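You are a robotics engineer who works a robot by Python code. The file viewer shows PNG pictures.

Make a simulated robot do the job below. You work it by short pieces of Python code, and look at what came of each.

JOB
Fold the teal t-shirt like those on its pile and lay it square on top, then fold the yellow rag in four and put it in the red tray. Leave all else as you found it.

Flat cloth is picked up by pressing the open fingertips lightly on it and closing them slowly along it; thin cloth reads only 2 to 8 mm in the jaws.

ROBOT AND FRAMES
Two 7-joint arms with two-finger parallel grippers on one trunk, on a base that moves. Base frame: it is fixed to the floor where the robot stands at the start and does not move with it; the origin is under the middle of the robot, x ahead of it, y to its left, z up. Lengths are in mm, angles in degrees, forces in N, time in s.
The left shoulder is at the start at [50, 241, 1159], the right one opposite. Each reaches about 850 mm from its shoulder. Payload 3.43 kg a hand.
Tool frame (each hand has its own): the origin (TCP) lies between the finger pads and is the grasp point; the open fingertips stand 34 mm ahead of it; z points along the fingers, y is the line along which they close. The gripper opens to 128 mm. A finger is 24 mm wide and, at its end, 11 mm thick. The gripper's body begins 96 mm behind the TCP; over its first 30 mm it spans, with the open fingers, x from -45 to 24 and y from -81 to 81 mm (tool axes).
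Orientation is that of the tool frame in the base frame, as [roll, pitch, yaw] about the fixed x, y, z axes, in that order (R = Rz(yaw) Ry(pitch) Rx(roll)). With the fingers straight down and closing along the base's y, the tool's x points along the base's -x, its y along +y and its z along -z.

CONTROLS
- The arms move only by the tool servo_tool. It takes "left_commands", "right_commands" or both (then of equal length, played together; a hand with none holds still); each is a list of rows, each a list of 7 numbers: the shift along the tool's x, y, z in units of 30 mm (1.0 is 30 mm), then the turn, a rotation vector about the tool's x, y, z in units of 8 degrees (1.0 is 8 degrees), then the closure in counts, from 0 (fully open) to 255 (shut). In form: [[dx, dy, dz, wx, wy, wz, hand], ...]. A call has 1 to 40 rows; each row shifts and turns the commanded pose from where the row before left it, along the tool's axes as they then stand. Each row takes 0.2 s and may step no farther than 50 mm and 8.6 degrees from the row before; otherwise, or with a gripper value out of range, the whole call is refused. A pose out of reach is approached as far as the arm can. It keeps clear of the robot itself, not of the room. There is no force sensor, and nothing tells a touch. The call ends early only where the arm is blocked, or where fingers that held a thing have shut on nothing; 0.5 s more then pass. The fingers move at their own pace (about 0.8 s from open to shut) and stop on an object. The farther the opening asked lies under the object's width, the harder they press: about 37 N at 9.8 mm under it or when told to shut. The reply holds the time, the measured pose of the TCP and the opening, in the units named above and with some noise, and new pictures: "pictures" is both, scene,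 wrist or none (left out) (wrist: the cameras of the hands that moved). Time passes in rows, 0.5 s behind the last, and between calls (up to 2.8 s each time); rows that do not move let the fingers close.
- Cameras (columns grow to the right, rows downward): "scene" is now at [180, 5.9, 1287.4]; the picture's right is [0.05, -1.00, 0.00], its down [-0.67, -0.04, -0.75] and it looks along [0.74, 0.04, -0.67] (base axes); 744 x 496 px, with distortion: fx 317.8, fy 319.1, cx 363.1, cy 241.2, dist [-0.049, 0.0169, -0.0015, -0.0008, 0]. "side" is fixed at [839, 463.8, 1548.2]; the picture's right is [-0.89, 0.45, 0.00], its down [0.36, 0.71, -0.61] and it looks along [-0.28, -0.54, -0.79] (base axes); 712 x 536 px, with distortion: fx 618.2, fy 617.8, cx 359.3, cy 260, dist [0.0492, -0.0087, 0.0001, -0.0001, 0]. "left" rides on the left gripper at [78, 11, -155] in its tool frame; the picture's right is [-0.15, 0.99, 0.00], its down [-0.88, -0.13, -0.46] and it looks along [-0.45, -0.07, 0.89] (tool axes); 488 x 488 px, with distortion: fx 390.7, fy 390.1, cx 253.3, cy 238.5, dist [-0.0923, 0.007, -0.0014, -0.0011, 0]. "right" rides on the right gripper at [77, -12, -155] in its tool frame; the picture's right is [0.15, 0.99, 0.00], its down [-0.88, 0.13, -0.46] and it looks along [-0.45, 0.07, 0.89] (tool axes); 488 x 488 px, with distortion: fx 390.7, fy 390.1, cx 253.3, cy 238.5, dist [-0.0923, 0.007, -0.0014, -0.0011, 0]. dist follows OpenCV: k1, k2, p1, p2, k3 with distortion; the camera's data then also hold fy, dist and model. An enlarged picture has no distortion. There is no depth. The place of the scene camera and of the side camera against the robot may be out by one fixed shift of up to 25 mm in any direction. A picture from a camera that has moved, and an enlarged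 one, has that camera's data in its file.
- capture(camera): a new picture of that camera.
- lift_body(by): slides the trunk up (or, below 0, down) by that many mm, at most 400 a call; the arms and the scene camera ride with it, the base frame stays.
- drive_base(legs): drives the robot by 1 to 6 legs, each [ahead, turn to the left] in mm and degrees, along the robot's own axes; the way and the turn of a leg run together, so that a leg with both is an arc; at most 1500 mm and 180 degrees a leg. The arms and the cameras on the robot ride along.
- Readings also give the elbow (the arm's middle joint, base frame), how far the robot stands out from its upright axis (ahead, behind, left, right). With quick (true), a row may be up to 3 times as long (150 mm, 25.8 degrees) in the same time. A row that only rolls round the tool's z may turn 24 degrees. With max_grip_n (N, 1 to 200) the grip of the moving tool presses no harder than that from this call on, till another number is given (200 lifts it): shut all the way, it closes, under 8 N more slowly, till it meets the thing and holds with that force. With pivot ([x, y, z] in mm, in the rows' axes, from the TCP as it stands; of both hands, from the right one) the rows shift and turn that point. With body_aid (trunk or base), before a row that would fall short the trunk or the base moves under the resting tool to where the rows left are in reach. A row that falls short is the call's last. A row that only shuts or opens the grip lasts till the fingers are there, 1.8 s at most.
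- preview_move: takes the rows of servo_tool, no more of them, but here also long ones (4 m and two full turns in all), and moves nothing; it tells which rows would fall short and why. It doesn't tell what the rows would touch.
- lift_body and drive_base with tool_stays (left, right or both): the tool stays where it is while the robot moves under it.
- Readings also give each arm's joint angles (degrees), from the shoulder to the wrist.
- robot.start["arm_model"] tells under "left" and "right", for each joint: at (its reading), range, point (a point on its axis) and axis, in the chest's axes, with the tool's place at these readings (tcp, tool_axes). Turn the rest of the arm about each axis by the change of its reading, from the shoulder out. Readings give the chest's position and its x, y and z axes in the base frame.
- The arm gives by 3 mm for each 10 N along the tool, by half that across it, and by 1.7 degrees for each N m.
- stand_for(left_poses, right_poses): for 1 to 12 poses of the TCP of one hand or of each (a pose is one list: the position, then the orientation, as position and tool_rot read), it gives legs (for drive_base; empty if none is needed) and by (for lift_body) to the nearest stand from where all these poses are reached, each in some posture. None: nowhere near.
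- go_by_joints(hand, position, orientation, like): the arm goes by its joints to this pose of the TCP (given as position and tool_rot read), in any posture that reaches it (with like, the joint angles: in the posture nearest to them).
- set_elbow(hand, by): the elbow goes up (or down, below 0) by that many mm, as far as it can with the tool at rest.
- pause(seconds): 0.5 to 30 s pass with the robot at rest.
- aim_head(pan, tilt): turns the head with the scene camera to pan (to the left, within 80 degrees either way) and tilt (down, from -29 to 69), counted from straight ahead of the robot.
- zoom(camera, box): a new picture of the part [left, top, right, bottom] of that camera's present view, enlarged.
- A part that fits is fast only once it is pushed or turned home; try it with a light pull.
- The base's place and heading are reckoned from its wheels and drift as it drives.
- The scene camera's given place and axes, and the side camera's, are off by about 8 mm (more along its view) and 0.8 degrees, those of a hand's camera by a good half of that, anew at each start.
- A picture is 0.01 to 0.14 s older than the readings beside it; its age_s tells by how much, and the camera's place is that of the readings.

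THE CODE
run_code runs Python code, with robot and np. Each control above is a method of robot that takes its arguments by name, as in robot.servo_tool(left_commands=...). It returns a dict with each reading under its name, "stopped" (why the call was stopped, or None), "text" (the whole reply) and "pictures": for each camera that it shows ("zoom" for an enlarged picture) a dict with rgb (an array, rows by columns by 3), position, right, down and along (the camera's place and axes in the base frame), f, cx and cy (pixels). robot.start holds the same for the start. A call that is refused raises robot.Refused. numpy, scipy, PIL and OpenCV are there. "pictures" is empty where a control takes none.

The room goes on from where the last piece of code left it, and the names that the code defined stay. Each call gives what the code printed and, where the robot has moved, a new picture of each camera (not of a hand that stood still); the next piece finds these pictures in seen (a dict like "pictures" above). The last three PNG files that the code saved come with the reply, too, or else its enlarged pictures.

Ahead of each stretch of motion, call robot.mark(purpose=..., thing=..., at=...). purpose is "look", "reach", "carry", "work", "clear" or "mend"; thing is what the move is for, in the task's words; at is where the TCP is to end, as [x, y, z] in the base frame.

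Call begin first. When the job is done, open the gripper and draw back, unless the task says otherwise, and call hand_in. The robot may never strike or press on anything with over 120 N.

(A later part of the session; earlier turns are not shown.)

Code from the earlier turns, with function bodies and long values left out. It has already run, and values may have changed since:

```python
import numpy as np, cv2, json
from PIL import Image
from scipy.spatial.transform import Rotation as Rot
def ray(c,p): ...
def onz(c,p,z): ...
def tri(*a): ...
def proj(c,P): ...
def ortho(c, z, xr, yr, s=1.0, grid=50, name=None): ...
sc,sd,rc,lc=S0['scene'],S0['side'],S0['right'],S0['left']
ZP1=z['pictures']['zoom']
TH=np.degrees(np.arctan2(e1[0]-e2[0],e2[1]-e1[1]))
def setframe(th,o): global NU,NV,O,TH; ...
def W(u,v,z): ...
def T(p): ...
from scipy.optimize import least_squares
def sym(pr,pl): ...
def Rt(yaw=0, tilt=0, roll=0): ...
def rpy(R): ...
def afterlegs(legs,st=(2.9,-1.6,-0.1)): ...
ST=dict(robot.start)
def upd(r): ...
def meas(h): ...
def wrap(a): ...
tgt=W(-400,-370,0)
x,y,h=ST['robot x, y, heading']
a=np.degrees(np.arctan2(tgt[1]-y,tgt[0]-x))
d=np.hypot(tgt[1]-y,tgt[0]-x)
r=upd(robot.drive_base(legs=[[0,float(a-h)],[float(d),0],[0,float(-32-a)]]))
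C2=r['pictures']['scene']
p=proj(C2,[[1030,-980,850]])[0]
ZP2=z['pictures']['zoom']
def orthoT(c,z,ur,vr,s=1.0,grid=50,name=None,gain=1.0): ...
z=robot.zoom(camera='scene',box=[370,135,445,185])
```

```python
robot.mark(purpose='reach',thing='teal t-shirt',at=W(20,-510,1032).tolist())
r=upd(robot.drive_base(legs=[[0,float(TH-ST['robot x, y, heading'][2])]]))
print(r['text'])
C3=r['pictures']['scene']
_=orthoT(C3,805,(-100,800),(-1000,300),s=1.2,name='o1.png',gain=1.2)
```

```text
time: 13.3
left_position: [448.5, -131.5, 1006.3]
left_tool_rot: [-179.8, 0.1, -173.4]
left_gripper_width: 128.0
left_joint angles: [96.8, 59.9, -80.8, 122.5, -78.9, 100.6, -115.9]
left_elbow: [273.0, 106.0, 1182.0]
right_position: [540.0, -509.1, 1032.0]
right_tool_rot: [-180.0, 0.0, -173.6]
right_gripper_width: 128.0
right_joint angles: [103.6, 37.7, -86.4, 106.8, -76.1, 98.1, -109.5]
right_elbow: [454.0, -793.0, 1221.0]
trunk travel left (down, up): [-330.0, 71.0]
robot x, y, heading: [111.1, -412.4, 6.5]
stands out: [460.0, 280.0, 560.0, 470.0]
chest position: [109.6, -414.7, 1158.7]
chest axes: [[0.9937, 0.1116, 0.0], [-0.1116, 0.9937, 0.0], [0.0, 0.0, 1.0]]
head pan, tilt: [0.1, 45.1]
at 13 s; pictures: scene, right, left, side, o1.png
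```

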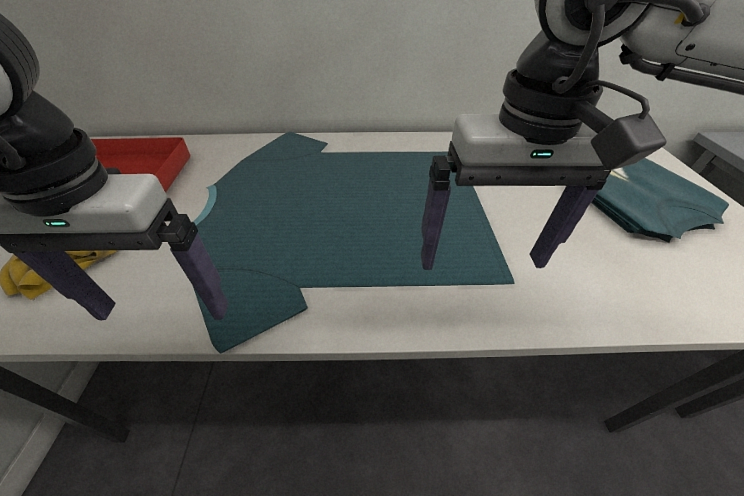

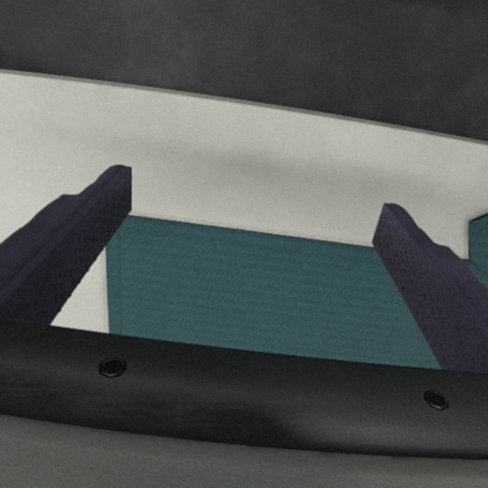

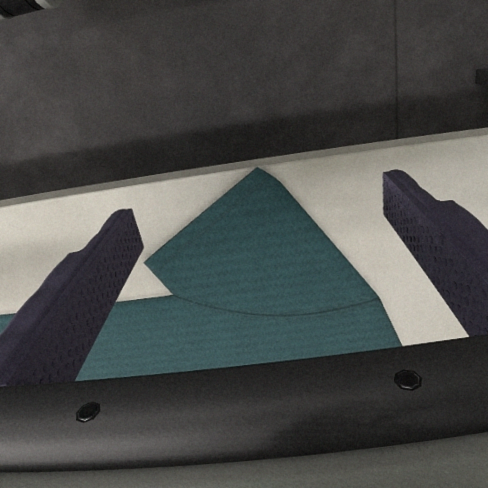

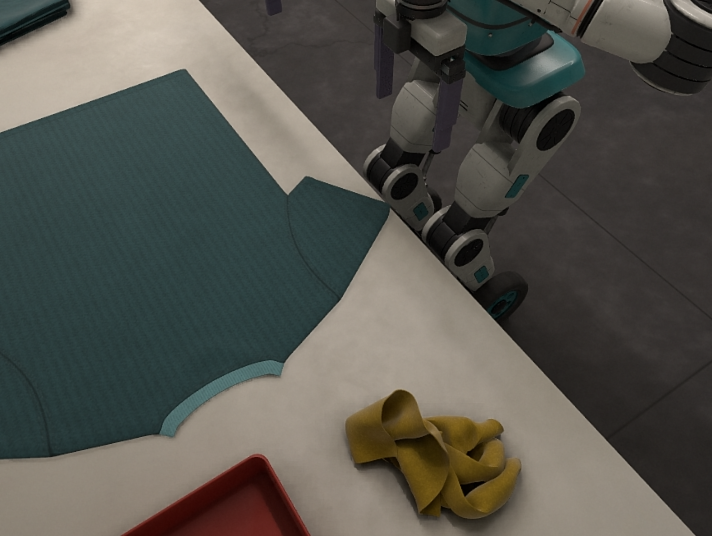

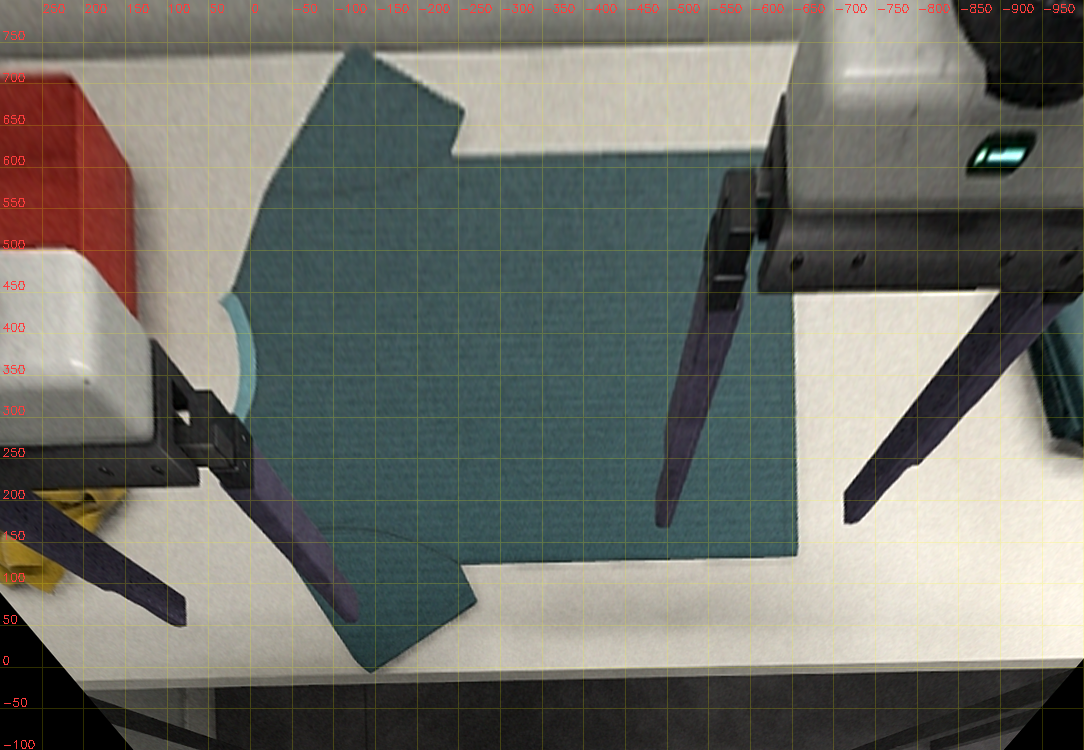

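```python
from scipy.interpolate import PchipInterpolator
from scipy.spatial.transform import Slerp
CMD={h:[*meas(h),128.] for h in('left','right')}
def sync(h=None):
    for k in ([h] if h else ('left','right')): CMD[k][0],CMD[k][1]=meas(k)
def cnt(w): return float(np.clip(round(255*(1-w/128.)),0,255))
def path(h,wps,start=None):
    # wps: (row index, (u,v,z) or None, R or None, width or None)
    p,R,w=start or CMD[h]
    ts=[0];P=[np.array(p)];Rs=[R];Ws=[w]
    for t,q,r,ww in wps:
        ts.append(t);P.append(P[-1] if q is None else W(*q));Rs.append(Rs[-1] if r is None else r);Ws.append(Ws[-1] if ww is None else ww)
    ts=np.array(ts,float);P=np.array(P);tt=np.arange(1,int(ts[-1])+1)
    PT=np.array([T(x) for x in P])
    f=PchipInterpolator(np.r_[-1,ts,ts[-1]+1],np.vstack([PT[0],PT,PT[-1]]))
    sl=Slerp(ts,Rot.from_matrix(np.array(Rs)))
    return [(W(*f(t)),sl(t).as_matrix(),float(np.interp(t,ts,Ws))) for t in tt]
def torows(h,poses,start=None):
    p,R,w=start or CMD[h];rows=[]
    for q,Q,ww in poses:
        d=R.T@(q-p)/30;rv=Rot.from_matrix(R.T@Q).as_rotvec(degrees=True)/8
        rows.append([*map(float,d),*map(float,rv),cnt(ww)]);p,R=q,Q
    return rows
def pad(L,Rr):
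    if L and Rr:
        n=max(len(L),len(Rr));L=L+[L[-1]]*(n-len(L));Rr=Rr+[Rr[-1]]*(n-len(Rr))
    return L,Rr
def status():
    for h in('left','right'):
        p,R=meas(h);print(h,'uvz',T(p).round(1),'err',(T(p)-T(CMD[h][0])).round(1),'rot err',round(float(np.degrees(Rot.from_matrix(R.T@CMD[h][1]).magnitude())),1),'w',ST[h+'_gripper_width'],'q',ST[h+'_joint angles'],'elbow',T(ST[h+'_elbow']).round())
    x,y,hh=ST['robot x, y, heading'];print('base',T([x,y,0]).round()[:2],round(hh-TH,1),'chest z',ST['chest position'][2],'t',ST['time'])
def prev(L=None,Rr=None):
    L,Rr=pad(L,Rr);kw={}
    if L:kw['left_commands']=torows('left',L)
    if Rr:kw['right_commands']=torows('right',Rr)
    for k,v in kw.items():
        a=np.array(v);print(k,len(v),'max step',round(np.linalg.norm(a[:,:3],axis=1).max()*30,1),round(np.linalg.norm(a[:,3:6],axis=1).max()*8,1))
    print(robot.preview_move(**kw)['text'])
def play(L=None,Rr=None,quiet=False,**opt):
    L,Rr=pad(L,Rr);n=len(L or Rr)
    for i in range(0,n,40):
        kw=dict(opt)
        if L:kw['left_commands']=torows('left',L[i:i+40])
        if Rr:kw['right_commands']=torows('right',Rr[i:i+40])
        r=upd(robot.servo_tool(**kw))
        if L:CMD['left']=list(L[i:i+40][-1])
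        if Rr:CMD['right']=list(Rr[i:i+40][-1])
        extra=[l for l in r['text'].split('\n') if not l.startswith(('time','left_','right_','trunk tr','robot x','stands','chest','head'))]
        if extra:print(extra)
        if r['stopped']:
            print('STOPPED',r['stopped']);status();sync();return r
    if not quiet:status()
    return r
HL0,HR0=seen['left'],seen['right']
for n,p,q in (('tip',(221,352.5),(257,167)),('slv',(307.5,308),(144.5,262)),('pit',(300,288),(173,294))):
    print(n,T(onz(C3,p,805)).round(),T(onz(HL0,q,805)).round(),T(tri((C3,p),(HL0,q))[0]).round())
print('hem',T(onz(C3,(514.5,283.5),805)).round(),[T(onz(HR0,p,805)).round() for p in((107,260),(110,330),(135,215),(370,246))])
L=path('left',[(13,(40,-140,880),Rt(90),50)]);Rr=path('right',[(13,(168,-632,880),Rt(-90),50)])
L2=path('left',[(1,(40,-140,840),None,0),(3,(-170,-140,860),None,None),(6,(30,-140,1000),None,None),(9,(210,-140,860),None,None)],start=L[-1])
R2=path('right',[(1,(168,-632,840),None,0),(3,(-40,-632,860),None,None),(6,(30,-632,900),None,None),(9,(110,-632,860),None,None)],start=Rr[-1])
prev(L+L2,Rr+R2)
```

```text
tip [  -6. -145.  805.] [ -12. -129.  805.] [   2. -131.  777.]
slv [  78. -273.  805.] [  75. -262.  805.] [  86. -269.  788.]
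pit [ 121. -253.  805.] [ 119. -241.  805.] [ 134. -248.  785.]
hem [ 133. -656.  805.] [array([ 178., -656.,  805.]), array([ 282., -655.,  805.]), array([ 117., -624.,  805.]), array([ 116., -364.,  805.])]
left_commands 22 max step 105.9 6.9
right_commands 22 max step 104.8 6.9
left hand would fall short: row 16, 17 (row 16: joint 4 at its end (1 is at the shoulder); short by 29.0 mm and 0.0 degrees; another posture of the arm reaches the last pose; with body_aid the robot looks for a place from which the rows are in reach)
at 13 s; pictures: scene, side
```

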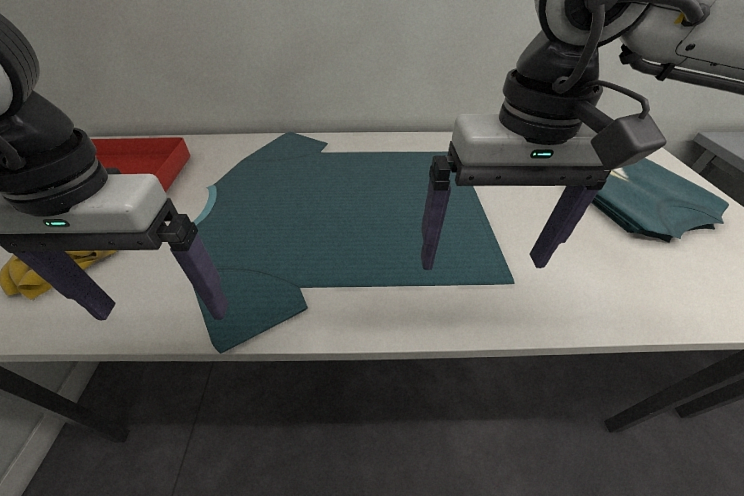

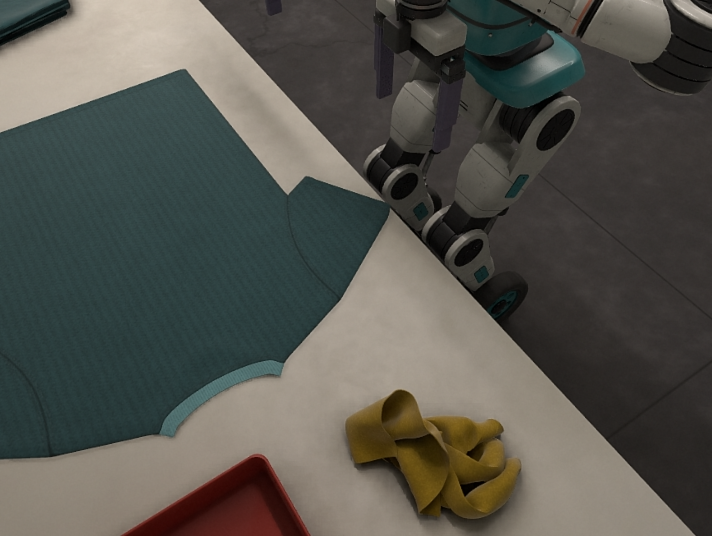

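```python
robot.mark(purpose='reach',thing='teal t-shirt',at=W(34,-134,840).tolist())
L=path('left',[(13,(34,-134,875),Rt(90),50)]);Rr=path('right',[(13,(158,-632,875),Rt(-90),50)])
r=play(L,Rr)
```

```text
["left joints allow a turn about the tool's z of: [130.0, -200.0]", "right joints allow a turn about the tool's z of: [220.0, -110.0]"]
left uvz [  33.7 -134.   874.6] err [-0.3  0.  -0.4] rot err 0.4 w 50.0 q [82.7, 51.6, -89.7, 107.0, -96.2, 86.3, -34.5] elbow [-153.  100. 1133.]
right uvz [ 158.1 -632.1  875.1] err [ 0.1 -0.1  0.1] rot err 0.2 w 49.9 q [88.8, 37.4, -97.2, 71.8, -88.2, 82.2, -55.3] elbow [ -98. -785. 1151.]
base [-406. -371.] 0.4 chest z 1159.3 t 16.4
at 16 s; pictures: scene, right, left, side
```

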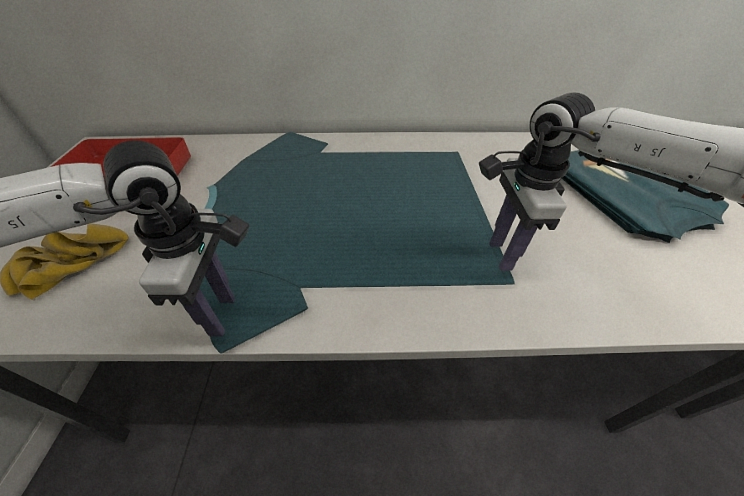

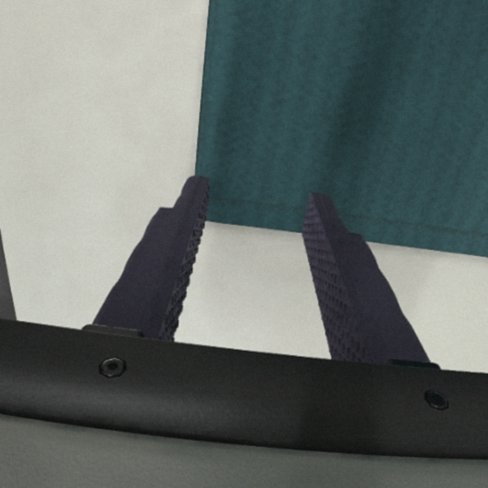

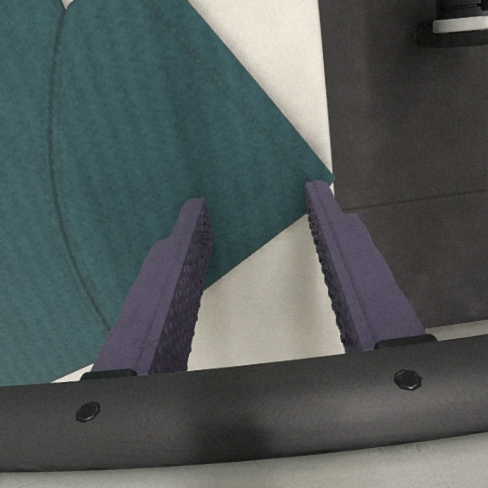

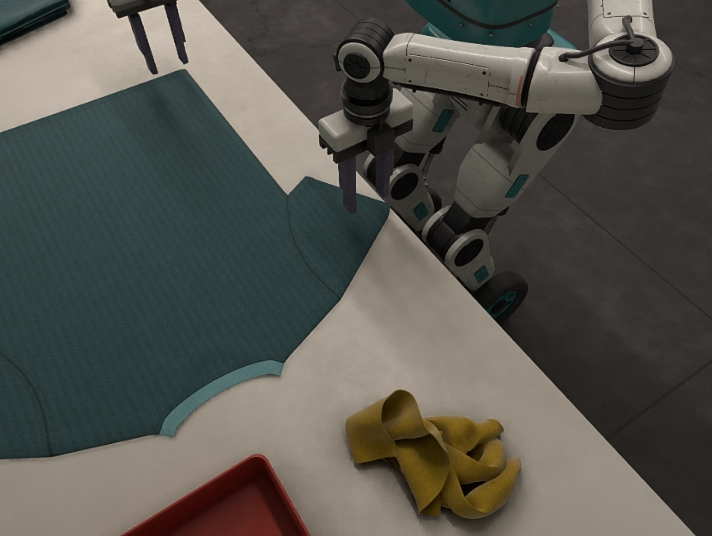

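```python
HL1,HR1=seen['left'],seen['right']
print('tip',T(tri((HL0,(257,167)),(HL1,(334,179)))[0]).round(1),tri((HL0,(257,167)),(HL1,(334,179)))[1])
print('pit',T(tri((HL0,(173,294)),(HL1,(66,8)))[0]).round(1),tri((HL0,(173,294)),(HL1,(66,8)))[1])
for z in (790,800,805):
    print(z,'hem v',T(onz(HR0,(108,290),z)).round(1),T(onz(HR1,(260,228),z)).round(1),'side u',T(onz(HR0,(140,216),z)).round(1),T(onz(HR1,(197,170),z)).round(1))
# calibration of hand cameras by the fingertips
for h,c in(('left',HL1),('right',HR1)):
    p,R=meas(h);print(h,proj(c,[p+R@np.array([x,y,34]) for y in(-25,25) for x in (12,-12)]).round())
a=orthoT(HL1,800,(-60,200),(-280,0),s=0.5,grid=20,gain=1.2);b=orthoT(HR1,800,(60,320),(-760,-480),s=0.5,grid=20,gain=1.2)
Image.fromarray(np.hstack([a,b])).save('o1.png')
```

```text
tip [ -13.7 -129.7  808.4] [1.5, 1.5]
pit [ 115.7 -241.5  808.1] [2.4, 2.4]
790 hem v [ 231.2 -660.8  790. ] [ 167.6 -665.7  790. ] side u [ 124.1 -622.5  790. ] [ 121.8 -631.2  790. ]
800 hem v [ 223.7 -657.4  800. ] [ 166.8 -661.1  800. ] side u [ 119.3 -620.   800. ] [ 122.9 -628.   800. ]
805 hem v [ 219.9 -655.7  805. ] [ 166.3 -658.7  805. ] side u [ 116.9 -618.8  805. ] [ 123.4 -626.4  805. ]
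left [[201. 192.]
 [210. 233.]
 [298. 178.]
 [302. 220.]]
right [[207. 181.]
 [203. 224.]
 [304. 195.]
 [295. 236.]]
at 16 s; pictures: o1.png
```

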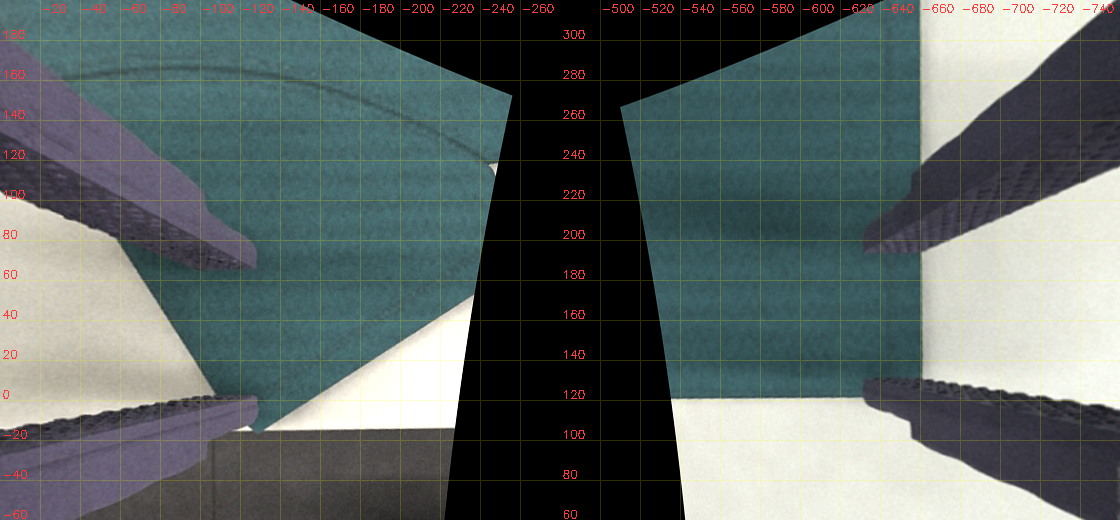

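```python
def fix(c,h):
    c=dict(c);d={'left':(6,4.5),'right':(3,-4.5)}[h];c['cx']+=d[0];c['cy']+=d[1];return c
print('tip',T(tri((fix(HL0,'left'),(257,167)),(fix(HL1,'left'),(334,179)))[0]).round(1))
print('pit',T(tri((fix(HL0,'left'),(173,294)),(fix(HL1,'left'),(66,8)))[0]).round(1))
robot.mark(purpose='reach',thing='teal t-shirt',at=W(36,-134,837).tolist())
L=path('left',[(3,(36,-134,842),None,None),(5,(36,-134,837),None,None)]);Rr=path('right',[(3,(160,-638,842),None,None),(5,(160,-638,837),None,None)])
r=play(L,Rr)
```

```text
tip [ -13.8 -132.6  799.5]
pit [ 121.6 -249.4  793.3]
["left joints allow a turn about the tool's z of: [130.0, -210.0]", "right joints allow a turn about the tool's z of: [230.0, -110.0]"]
left uvz [  35.6 -133.7  837.5] err [-0.4  0.3  0.5] rot err 0.4 w 49.9 q [78.8, 50.7, -91.4, 105.0, -99.8, 82.3, -35.2] elbow [-153.   96. 1118.]
right uvz [ 160.3 -638.   837.4] err [ 0.3 -0.   0.4] rot err 0.2 w 49.9 q [85.0, 36.7, -98.0, 69.2, -89.7, 78.3, -57.0] elbow [ -96. -782. 1134.]
base [-406. -371.] 0.4 chest z 1159.3 t 17.6
at 18 s; pictures: scene, right, left, side
```

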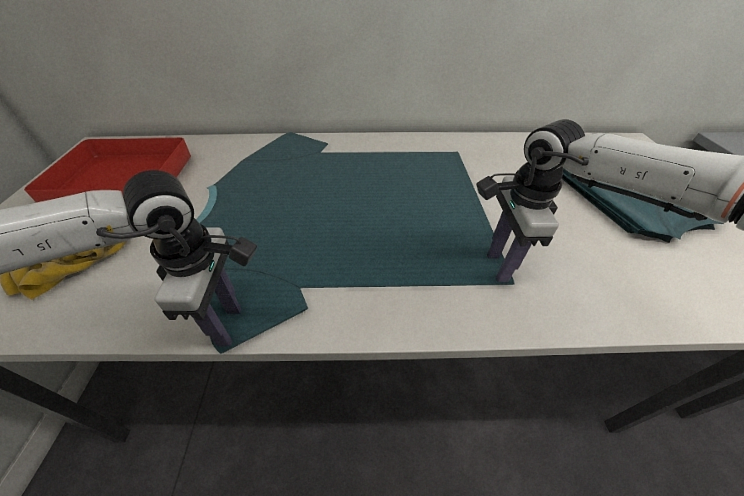

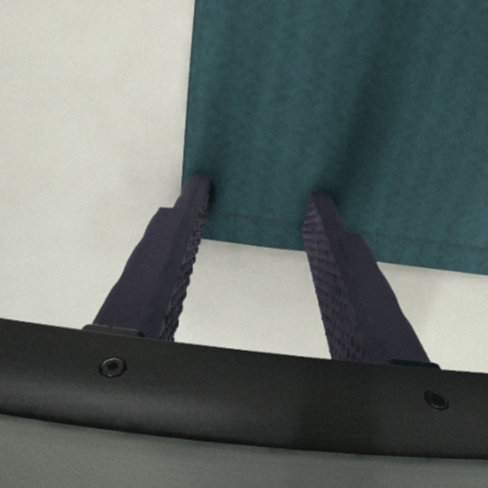

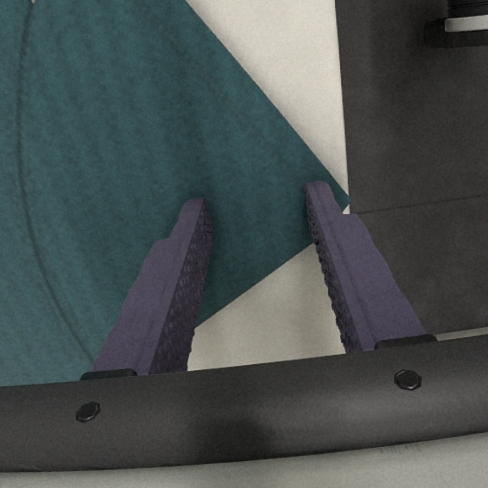

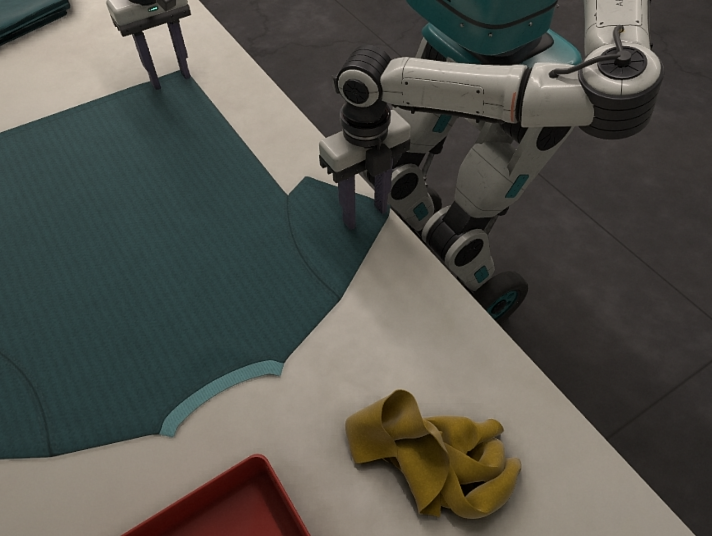

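```python
def errz(h): return meas(h)[0][2]-CMD[h][0][2]
def down(hs,step=4,lim=1.5,zmin=818):
    while True:
        P={}
        for h in hs:
            if errz(h)<lim and CMD[h][0][2]>zmin:
                p,R,w=CMD[h];P[h]=[(p-np.array([0,0,step]),R,w)]
        if not P:break
        play(P.get('left'),P.get('right'),quiet=True)
        print({h:(round(CMD[h][0][2],1),round(errz(h),1)) for h in hs})
    status()
down(('left','right'))
```

```text
["left joints allow a turn about the tool's z of: [130.0, -210.0]", "right joints allow a turn about the tool's z of: [230.0, -110.0]"]
{'left': (np.float64(833.0), np.float64(4.0)), 'right': (np.float64(833.0), np.float64(3.3))}
left uvz [  35.6 -133.7  837. ] err [-0.4  0.3  4. ] rot err 0.4 w 49.9 q [78.6, 50.6, -91.4, 104.8, -100.0, 82.1, -35.3] elbow [-153.   96. 1117.]
right uvz [ 160.2 -638.   836.3] err [ 0.2 -0.   3.3] rot err 0.3 w 49.9 q [84.8, 36.7, -98.0, 69.1, -89.9, 78.0, -57.0] elbow [ -96. -782. 1133.]
base [-406. -371.] 0.4 chest z 1159.6 t 18.0
at 18 s; pictures: scene, side
```

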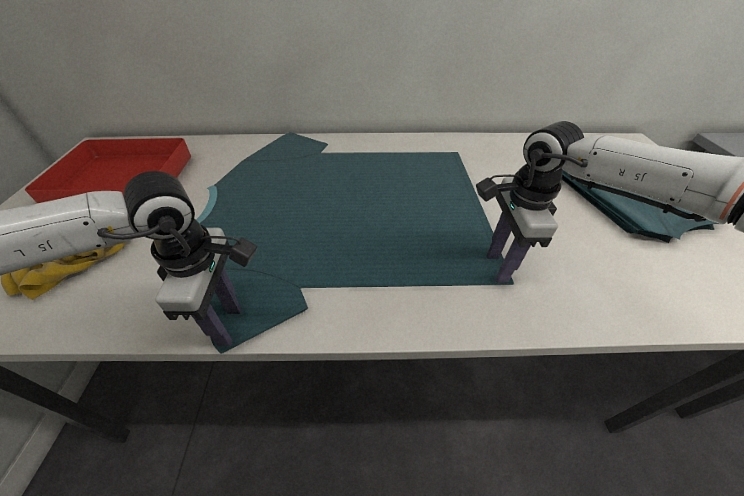

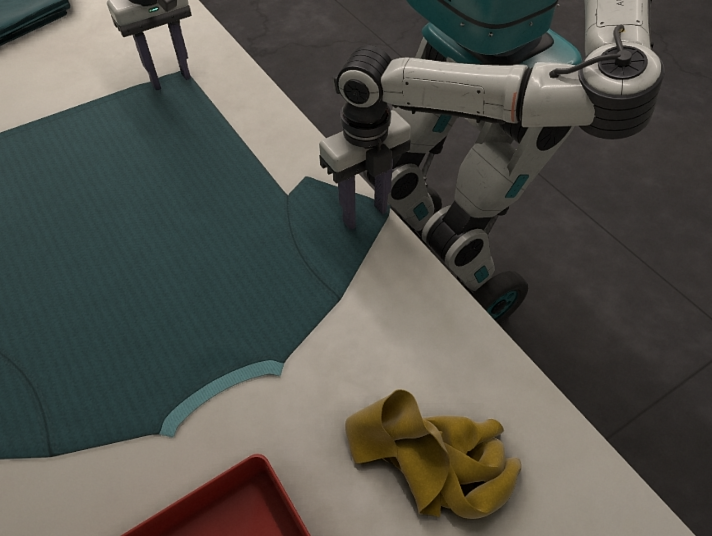

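```python
ZT=801.
robot.mark(purpose='work',thing='teal t-shirt',at=W(36,-134,835).tolist())
L=path('left',[(1,(36,-134,834.5),None,44),(8,None,None,0),(10,None,None,0)]);Rr=path('right',[(1,(160,-638,834),None,44),(8,None,None,0),(10,None,None,0)])
r=play(L,Rr)
```

```text
["left joints allow a turn about the tool's z of: [130.0, -210.0]", "right joints allow a turn about the tool's z of: [230.0, -110.0]"]
left uvz [  36.3 -133.9  837.2] err [0.3 0.1 2.7] rot err 0.1 w 3.3 q [80.1, 50.6, -93.0, 104.7, -98.9, 81.4, -35.4] elbow [-151.   96. 1121.]
right uvz [ 160.  -637.6  836.5] err [0.  0.4 2.5] rot err 0.6 w 4.0 q [84.9, 37.1, -97.8, 69.9, -90.1, 77.9, -56.8] elbow [ -98. -784. 1132.]
base [-406. -371.] 0.4 chest z 1158.1 t 33.0
at 33 s; pictures: scene, right, left, side
```

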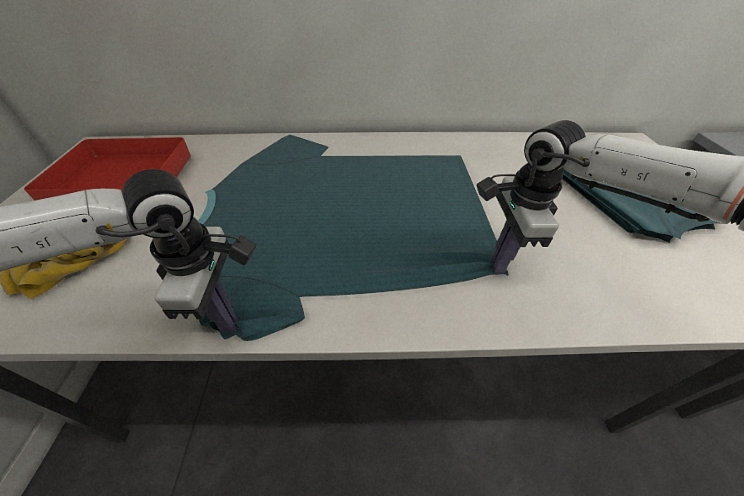

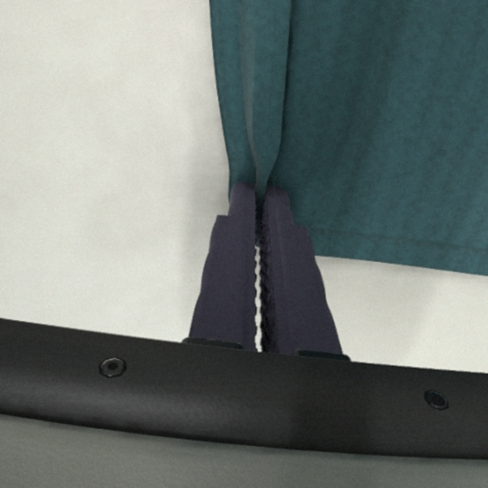

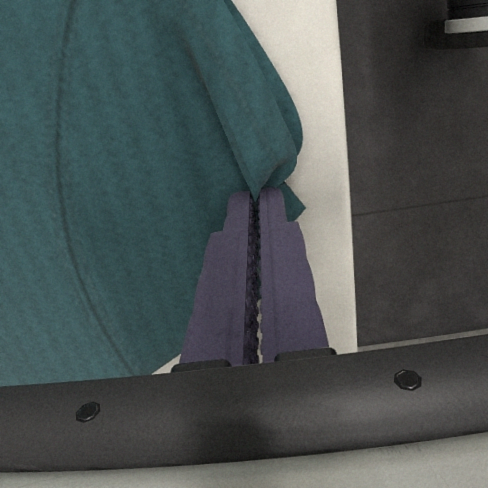

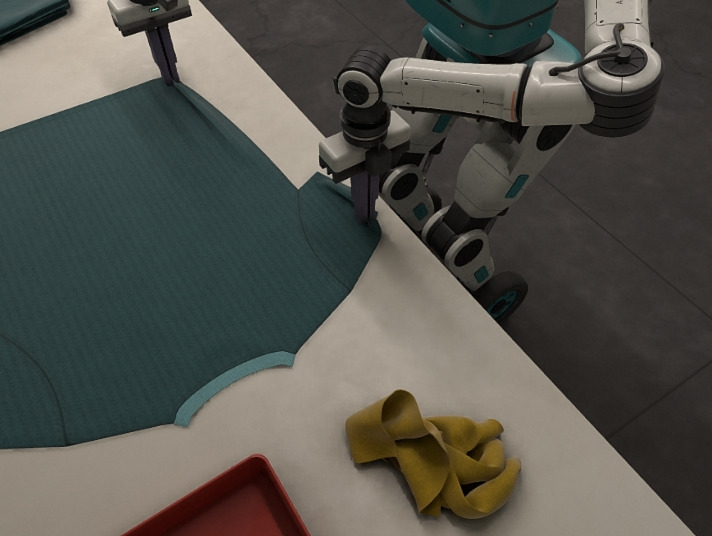

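```python
def Rg(yaw=0,av=0,au=0):
    # av>0: fingers point toward the robot (-u); au>0: fingers point to the left (+v)
    return Rot.from_rotvec(NV*np.radians(av)).as_matrix()@Rot.from_rotvec(NU*np.radians(au)).as_matrix()@Rt(yaw)
def tipw(t,q,R,w=None):
    # waypoint given by the fingertip's place (z above table)
    return (t,tuple(T(W(q[0],q[1],ZT+q[2])-34*R[:,2])),R,w)
def tippos(h):
    p,R=meas(h);return T(p+34*R[:,2])-np.array([0,0,ZT])
_play=play
def play(L=None,Rr=None,quiet=False,**opt):
    L,Rr=pad(L,Rr);n=len(L or Rr)
    for i in range(0,n,40):
        kw=dict(opt)
        if L:kw['left_commands']=torows('left',L[i:i+40])
        if Rr:kw['right_commands']=torows('right',Rr[i:i+40])
        r=upd(robot.servo_tool(**kw))
        if L:CMD['left']=list(L[i:i+40][-1])
        if Rr:CMD['right']=list(Rr[i:i+40][-1])
        extra=[l for l in r['text'].split('\n') if not l.startswith(('time','left_','right_','trunk tr','robot x','stands','chest','head','left joints allow','right joints allow'))]
        if extra:print(extra)
        if r['stopped']:
            print('STOPPED',r['stopped']);status();sync();return r
    if not quiet:status();print('tips',tippos('left').round(1),tippos('right').round(1))
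    return r
AM=robot.start['arm_model']
def fk(h,q):
    m=AM[h];R=np.eye(3);t=np.zeros(3);el=None
    for i in range(7):
        a=np.array(m['axis'][i]);p=np.array(m['point'][i])
        if i==3: el=R@p+t
        Ri=Rot.from_rotvec(a/np.linalg.norm(a)*np.radians(q[i]-m['at'][i])).as_matrix()
        t=R@(p-Ri@p)+t;R=R@Ri
    return R@np.array(m['tcp'])+t,R@np.array(m['tool_axes']).T,el
def ik(h,p,R,base,q0=None,cz=1159,marg=3):
    # base: (u,v,heading rel. table)
    Rb=Rot.from_euler('z',TH+base[2],degrees=True).as_matrix();c=W(base[0],base[1],cz)
    pl=Rb.T@(p-c);Rl=Rb.T@R;q0=np.array(q0 if q0 is not None else ST[h+'_joint angles'],float)
    rg=np.array(AM[h]['range']);lo,hi=rg[:,0]+marg,rg[:,1]-marg
    def f(q):
        a,b,_=fk(h,q);return np.r_[a-pl,4*Rot.from_matrix(b.T@Rl).as_rotvec(degrees=True),0.01*(q-q0)]
    s=least_squares(f,np.clip(q0,lo+.1,hi-.1),bounds=(lo,hi),max_nfev=60)
    return s.x.round(),round(float(np.linalg.norm(s.fun[:6])),1),T(Rb@fk(h,s.x)[2]+c).round()
for bu in (-406,-250,-170):
  for av in (20,30,45):
    wl=tipw(0,(180,-134,20),Rg(90,av));wr=tipw(0,(62,-638,20),Rg(-90,av))
    print(bu,av,ik('left',W(*wl[1]),wl[2],(bu,-371,0)),ik('right',W(*wr[1]),wr[2],(bu,-371,0)))
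L=path('left',[tipw(1,(30,-134,7),Rg(90,0)),tipw(10,(-144,-134,12),Rg(90,15))]);Rr=path('right',[tipw(1,(154,-638,7),Rg(-90,0)),tipw(10,(-20,-638,12),Rg(-90,15))])
prev(L,Rr)
robot.mark(purpose='work',thing='teal t-shirt',at=L[-1][0].tolist())
r=play(L,Rr)
```

```text
-406 20 (array([ 83.,   3., -90.,   8., -89., 100., -86.]), 15.9, array([ -48., -132., 1119.])) (array([ 85.,  38., -98.,  72., -79.,  95., -56.]), 0.0, array([-100., -786., 1136.]))
-406 30 (array([ 82.,   3., -92.,   8., -87., 103., -86.]), 48.2, array([ -48., -132., 1116.])) (array([ 83.,  29., -97.,  53., -76., 105., -65.]), 0.0, array([ -77., -743., 1120.]))
-406 45 (array([ 81.,   3., -96.,   8., -82., 109., -86.]), 95.9, array([ -49., -132., 1111.])) (array([  84.,    8., -144.,   18.,  -35.,  112.,  -87.]), 13.7, array([ -51., -641., 1110.]))
-250 20 (array([ 80.,  41., -91.,  84., -83.,  97., -46.]), 0.0, array([  44.,   57., 1118.])) (array([  87.,   59., -102.,  114.,  -81.,   89.,  -36.]), 0.0, array([ -25., -869., 1144.]))
-250 30 (array([ 79.,  33., -90.,  69., -79., 105., -53.]), 0.0, array([  64.,   24., 1106.])) (array([  85.,   53., -103.,  103.,  -74.,   94.,  -41.]), 0.0, array([  -0., -849., 1138.]))
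-250 45 (array([  83.,   17., -112.,   38.,  -60.,  112.,  -70.]), 0.0, array([  98.,  -56., 1112.])) (array([  81.,   44., -103.,   85.,  -66.,  104.,  -49.]), 0.0, array([  33., -814., 1117.]))
-170 20 (array([ 80.,  51., -93., 105., -83.,  93., -35.]), 0.0, array([  87.,   98., 1122.])) (array([  85.,   68., -103.,  131.,  -86.,   87.,  -28.]), 0.0, array([  11., -893., 1143.]))
-170 30 (array([ 78.,  45., -93.,  93., -76., 100., -41.]), 0.0, array([ 107.,   76., 1111.])) (array([  85.,   63., -105.,  121.,  -77.,   90.,  -33.]), 0.0, array([  38., -879., 1139.]))
-170 45 (array([ 74.,  36., -92.,  74., -71., 111., -49.]), 0.0, array([ 133.,   35., 1087.])) (array([  82.,   54., -107.,  105.,  -66.,   97.,  -40.]), 0.0, array([  74., -852., 1124.]))
left_commands 10 max step 25.5 1.7
right_commands 10 max step 25.5 1.7
every row is in reach
left uvz [-135.9 -133.8  846.3] err [-0.7  0.2  0.5] rot err 0.2 w 3.1 q [77.3, 62.3, -94.3, 129.5, -90.6, 87.6, -23.0] elbow [-203.  134. 1122.]
right uvz [ -11.5 -637.8  845.9] err [-0.3  0.2  0.1] rot err 0.1 w 3.9 q [86.1, 53.0, -100.2, 101.9, -83.8, 87.3, -41.6] elbow [-154. -848. 1141.]
base [-406. -371.] 0.4 chest z 1158.5 t 35.4
tips [-144.8 -133.8   12.5] [ -20.3 -637.9   12.1]
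at 36 s; pictures: scene, right, left, side
```

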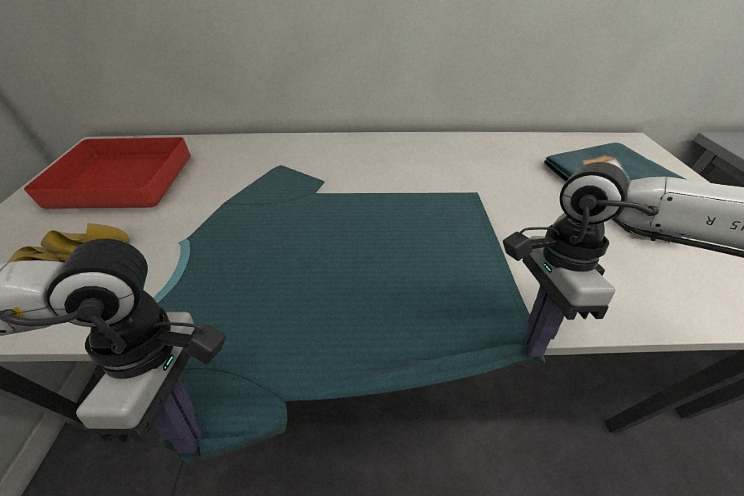

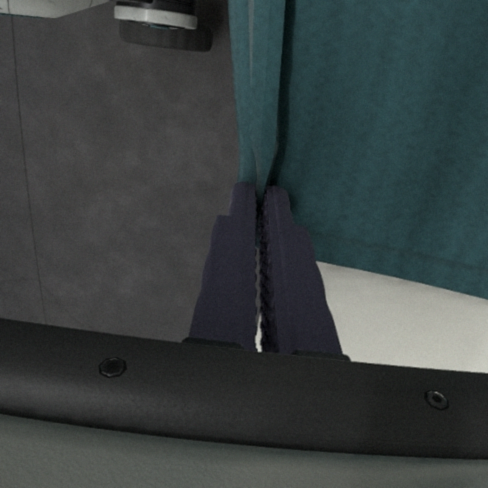

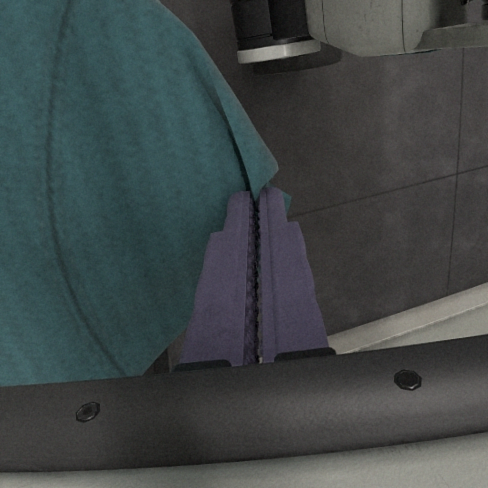

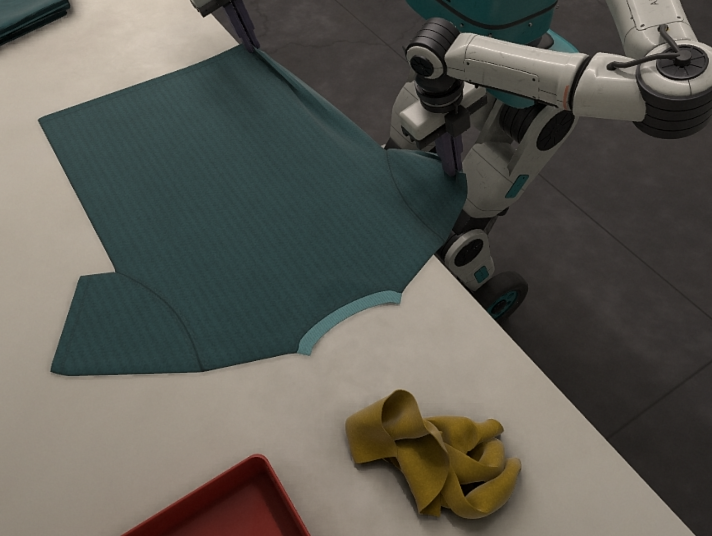

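```python
# align the fixed side camera with the present base frame (2D rigid)
def align_side(pix,uv,z=802):
    global SA
    A=np.array([T(onz(sd,p,z))[:2] for p in pix]);B=np.array(uv,float)
    a,b=A.mean(0),B.mean(0);H=(A-a).T@(B-b);th=np.arctan2(H[0,1]-H[1,0],H[0,0]+H[1,1])
    R=np.array([[np.cos(th),-np.sin(th)],[np.sin(th),np.cos(th)]]);SA=(th,b-R@a)
    print('side align',np.degrees(th).round(2),SA[1].round(1),((A@R.T+SA[1])-B).round(1).tolist())
def side(c):
    c=dict(c);th,t=SA;Rz=Rot.from_euler('z',th).as_matrix()
    q=T(c['position']);q[:2]=Rz[:2,:2]@q[:2]+t;c['position']=W(*q)
    for k in('right','down','along'):c[k]=Rz@np.array(c[k])
    return c
align_side([(389.5,207),(288,195),(185,69)],[(-13,-132),(118,-246),(122,-659)])
s=side(seen['side'])
for n,p in dict(farhem=(38,120),farpit=(115,272),farslv=(80,277),fartip=(51,371),fartip2=(66,375),farsh=(203,371),col2=(311,355),col1=(400,304)).items(): print(n,T(onz(s,p,802)).round())
c=seen['scene']
for n,p in dict(farhem=(477.5,192.5),farpit=(316.5,193),farslv=(324.5,181),fartip=(281,165)).items(): print(n,T(onz(c,p,802)).round())
_=orthoT(s,802,(-150,600),(-750,150),s=1,name='o1.png',gain=1.4)
for u in (430,450,470,490,510):
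    r=robot.stand_for(left_poses=[list(W(u,-130,836))+rpy(Rt(90))],right_poses=[list(W(370,-638,836))+rpy(Rt(-90))])
    if r.get('legs') is not None:
        x,y,h=afterlegs(r['legs'],ST['robot x, y, heading']);print(u,r['legs'],r['by'],T([x,y,0]).round(),h-TH)
    else: print(u,None)
```

```text
side align 0.31 [-10.7 -15.6] [[2.8, -3.1], [-2.5, -1.7], [-0.3, 4.9]]
farhem [ 405. -652.  802.]
farpit [ 407. -248.  802.]
farslv [ 453. -267.  802.]
fartip [ 532. -136.  802.]
fartip2 [ 517. -119.  802.]
farsh [365. -27. 802.]
col2 [233.  30. 802.]
col1 [ 84.  28. 802.]
farhem [ 422. -658.  802.]
farpit [ 416. -251.  802.]
farslv [ 469. -266.  802.]
fartip [ 547. -136.  802.]
430 [[225.0, 0.0]] -100.0 [-181. -370.    0.] 0.35292228294129835
450 [[225.0, 0.0], [0.0, -15.0]] 0.0 [-181. -370.    0.] -14.647077717058702
470 [[225.0, 0.0], [0.0, -15.0]] 0.0 [-181. -370.    0.] -14.647077717058702
490 [[225.0, 0.0], [0.0, -15.0]] 0.0 [-181. -370.    0.] -14.647077717058702
510 None
at 36 s; pictures: scene, side, o1.png
```

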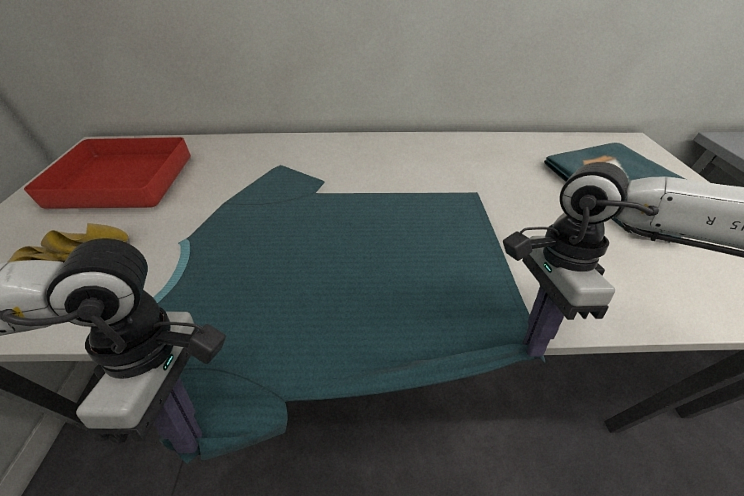

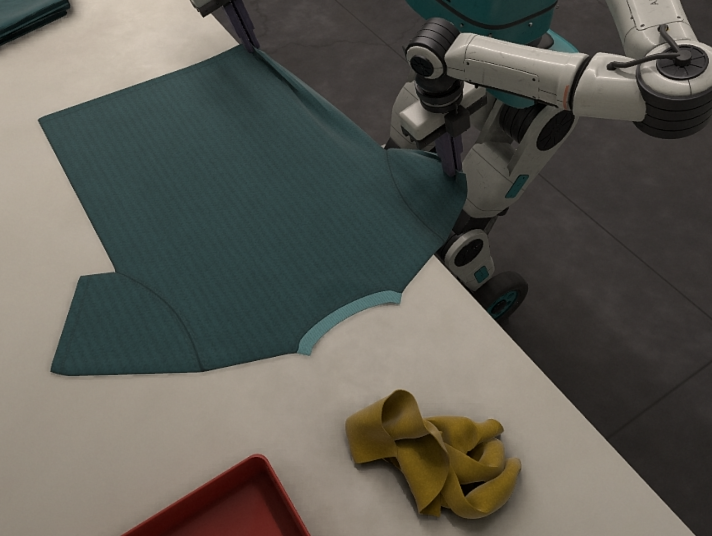

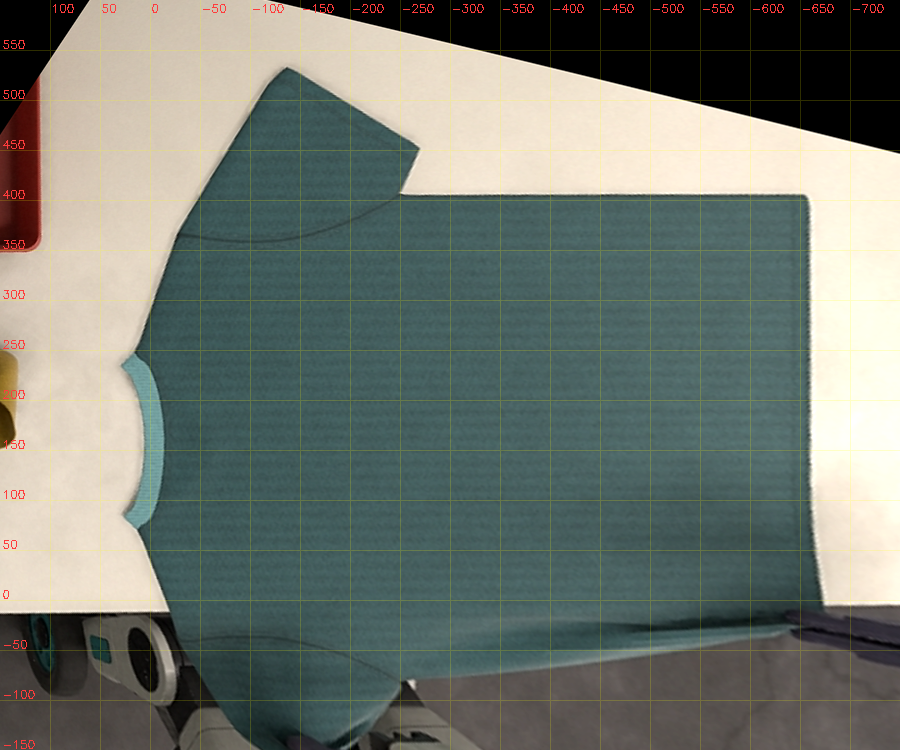

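```python
L=path('left',[tipw(4,(-95,-134,108),Rg(90,18)),tipw(8,(20,-134,162),Rg(90,22))]);Rr=path('right',[tipw(4,(-3,-638,38),Rg(-90,18)),tipw(8,(27,-638,56),Rg(-90,22))])
prev(L,Rr)
robot.mark(purpose='work',thing='teal t-shirt',at=L[-1][0].tolist())
r=play(L,Rr)
```

```text
left_commands 8 max step 42.8 1.0
right_commands 8 max step 12.1 1.0
every row is in reach
left uvz [  32.7 -134.1  994.5] err [-0.  -0.1 -0. ] rot err 0.3 w 3.1 q [102.1, 39.7, -98.6, 82.8, -65.3, 106.7, -45.3] elbow [-114.   53. 1208.]
right uvz [  39.1 -637.8  888.6] err [-0.6  0.2  0.1] rot err 0.3 w 3.9 q [89.6, 43.1, -98.5, 81.9, -75.1, 98.1, -51.0] elbow [-115. -810. 1153.]
base [-406. -371.] 0.4 chest z 1157.8 t 38.3
tips [  19.9 -134.1  162. ] [  26.4 -637.6   56.1]
at 38 s; pictures: scene, right, left, side
```

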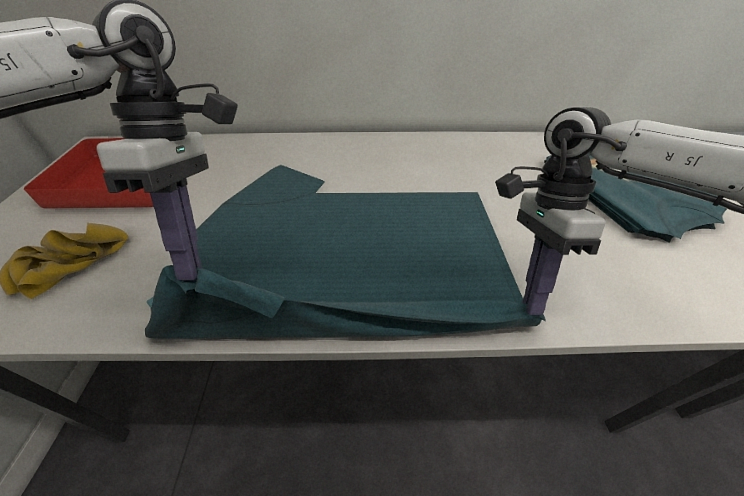

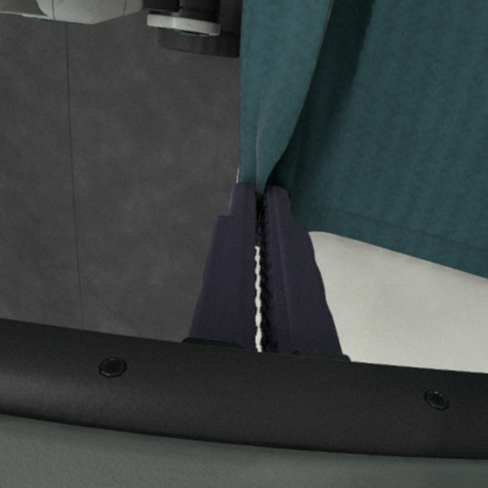

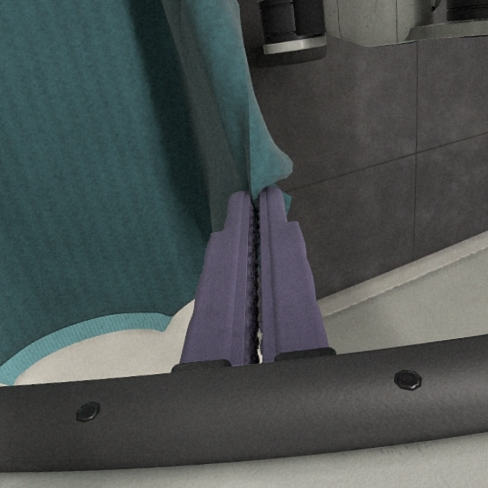

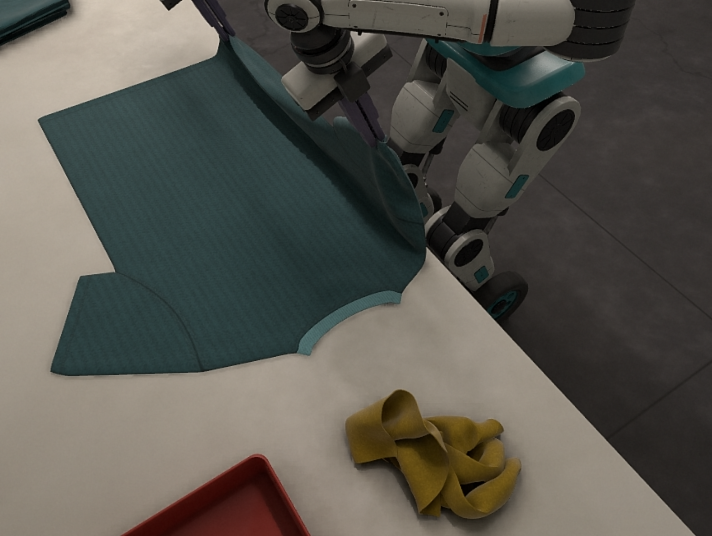

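```python
robot.mark(purpose='work',thing='teal t-shirt',at=CMD['left'][0].tolist())
r=upd(robot.drive_base(legs=[[232,-7]],tool_stays='both'));print(r['text'],r['stopped'])
status();sync()
```

```text
time: 44.3
left_position: [522.9, -129.9, 994.3]
left_tool_rot: [157.8, 0.0, -83.7]
left_gripper_width: 3.1
left_joint angles: [107.2, 80.7, -93.3, 143.7, -55.9, 102.8, -16.1]
left_elbow: [464.0, 139.0, 1178.0]
right_position: [583.3, -631.6, 889.0]
right_tool_rot: [-158.0, -0.2, 96.1]
right_gripper_width: 3.9
right_joint angles: [88.6, 58.6, -99.7, 131.4, -77.6, 91.1, -24.4]
right_elbow: [564.9, -901.0, 1150.0]
trunk travel left (down, up): [-330.0, 71.0]
robot x, y, heading: [341.6, -408.1, -0.8]
stands out: [380.0, 280.0, 600.0, 560.0]
chest position: [341.6, -403.5, 1158.4]
chest axes: [[1.0, -0.0098, 0.0002], [0.0098, 1.0, 0.0], [-0.0002, 0.0, 1.0]]
head pan, tilt: [0.1, 45.1] None
left uvz [  33.7 -134.3  994.3] err [ 1.  -0.3 -0.2] rot err 0.3 w 3.1 q [107.2, 80.7, -93.3, 143.7, -55.9, 102.8, -16.1] elbow [   4.  139. 1178.]
right uvz [  40.  -639.6  889. ] err [ 0.3 -1.6  0.5] rot err 0.2 w 3.9 q [88.6, 58.6, -99.7, 131.4, -77.6, 91.1, -24.4] elbow [  -7. -905. 1150.]
base [-176. -391.] -6.9 chest z 1158.4 t 44.3
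at 45 s; pictures: scene, side
```

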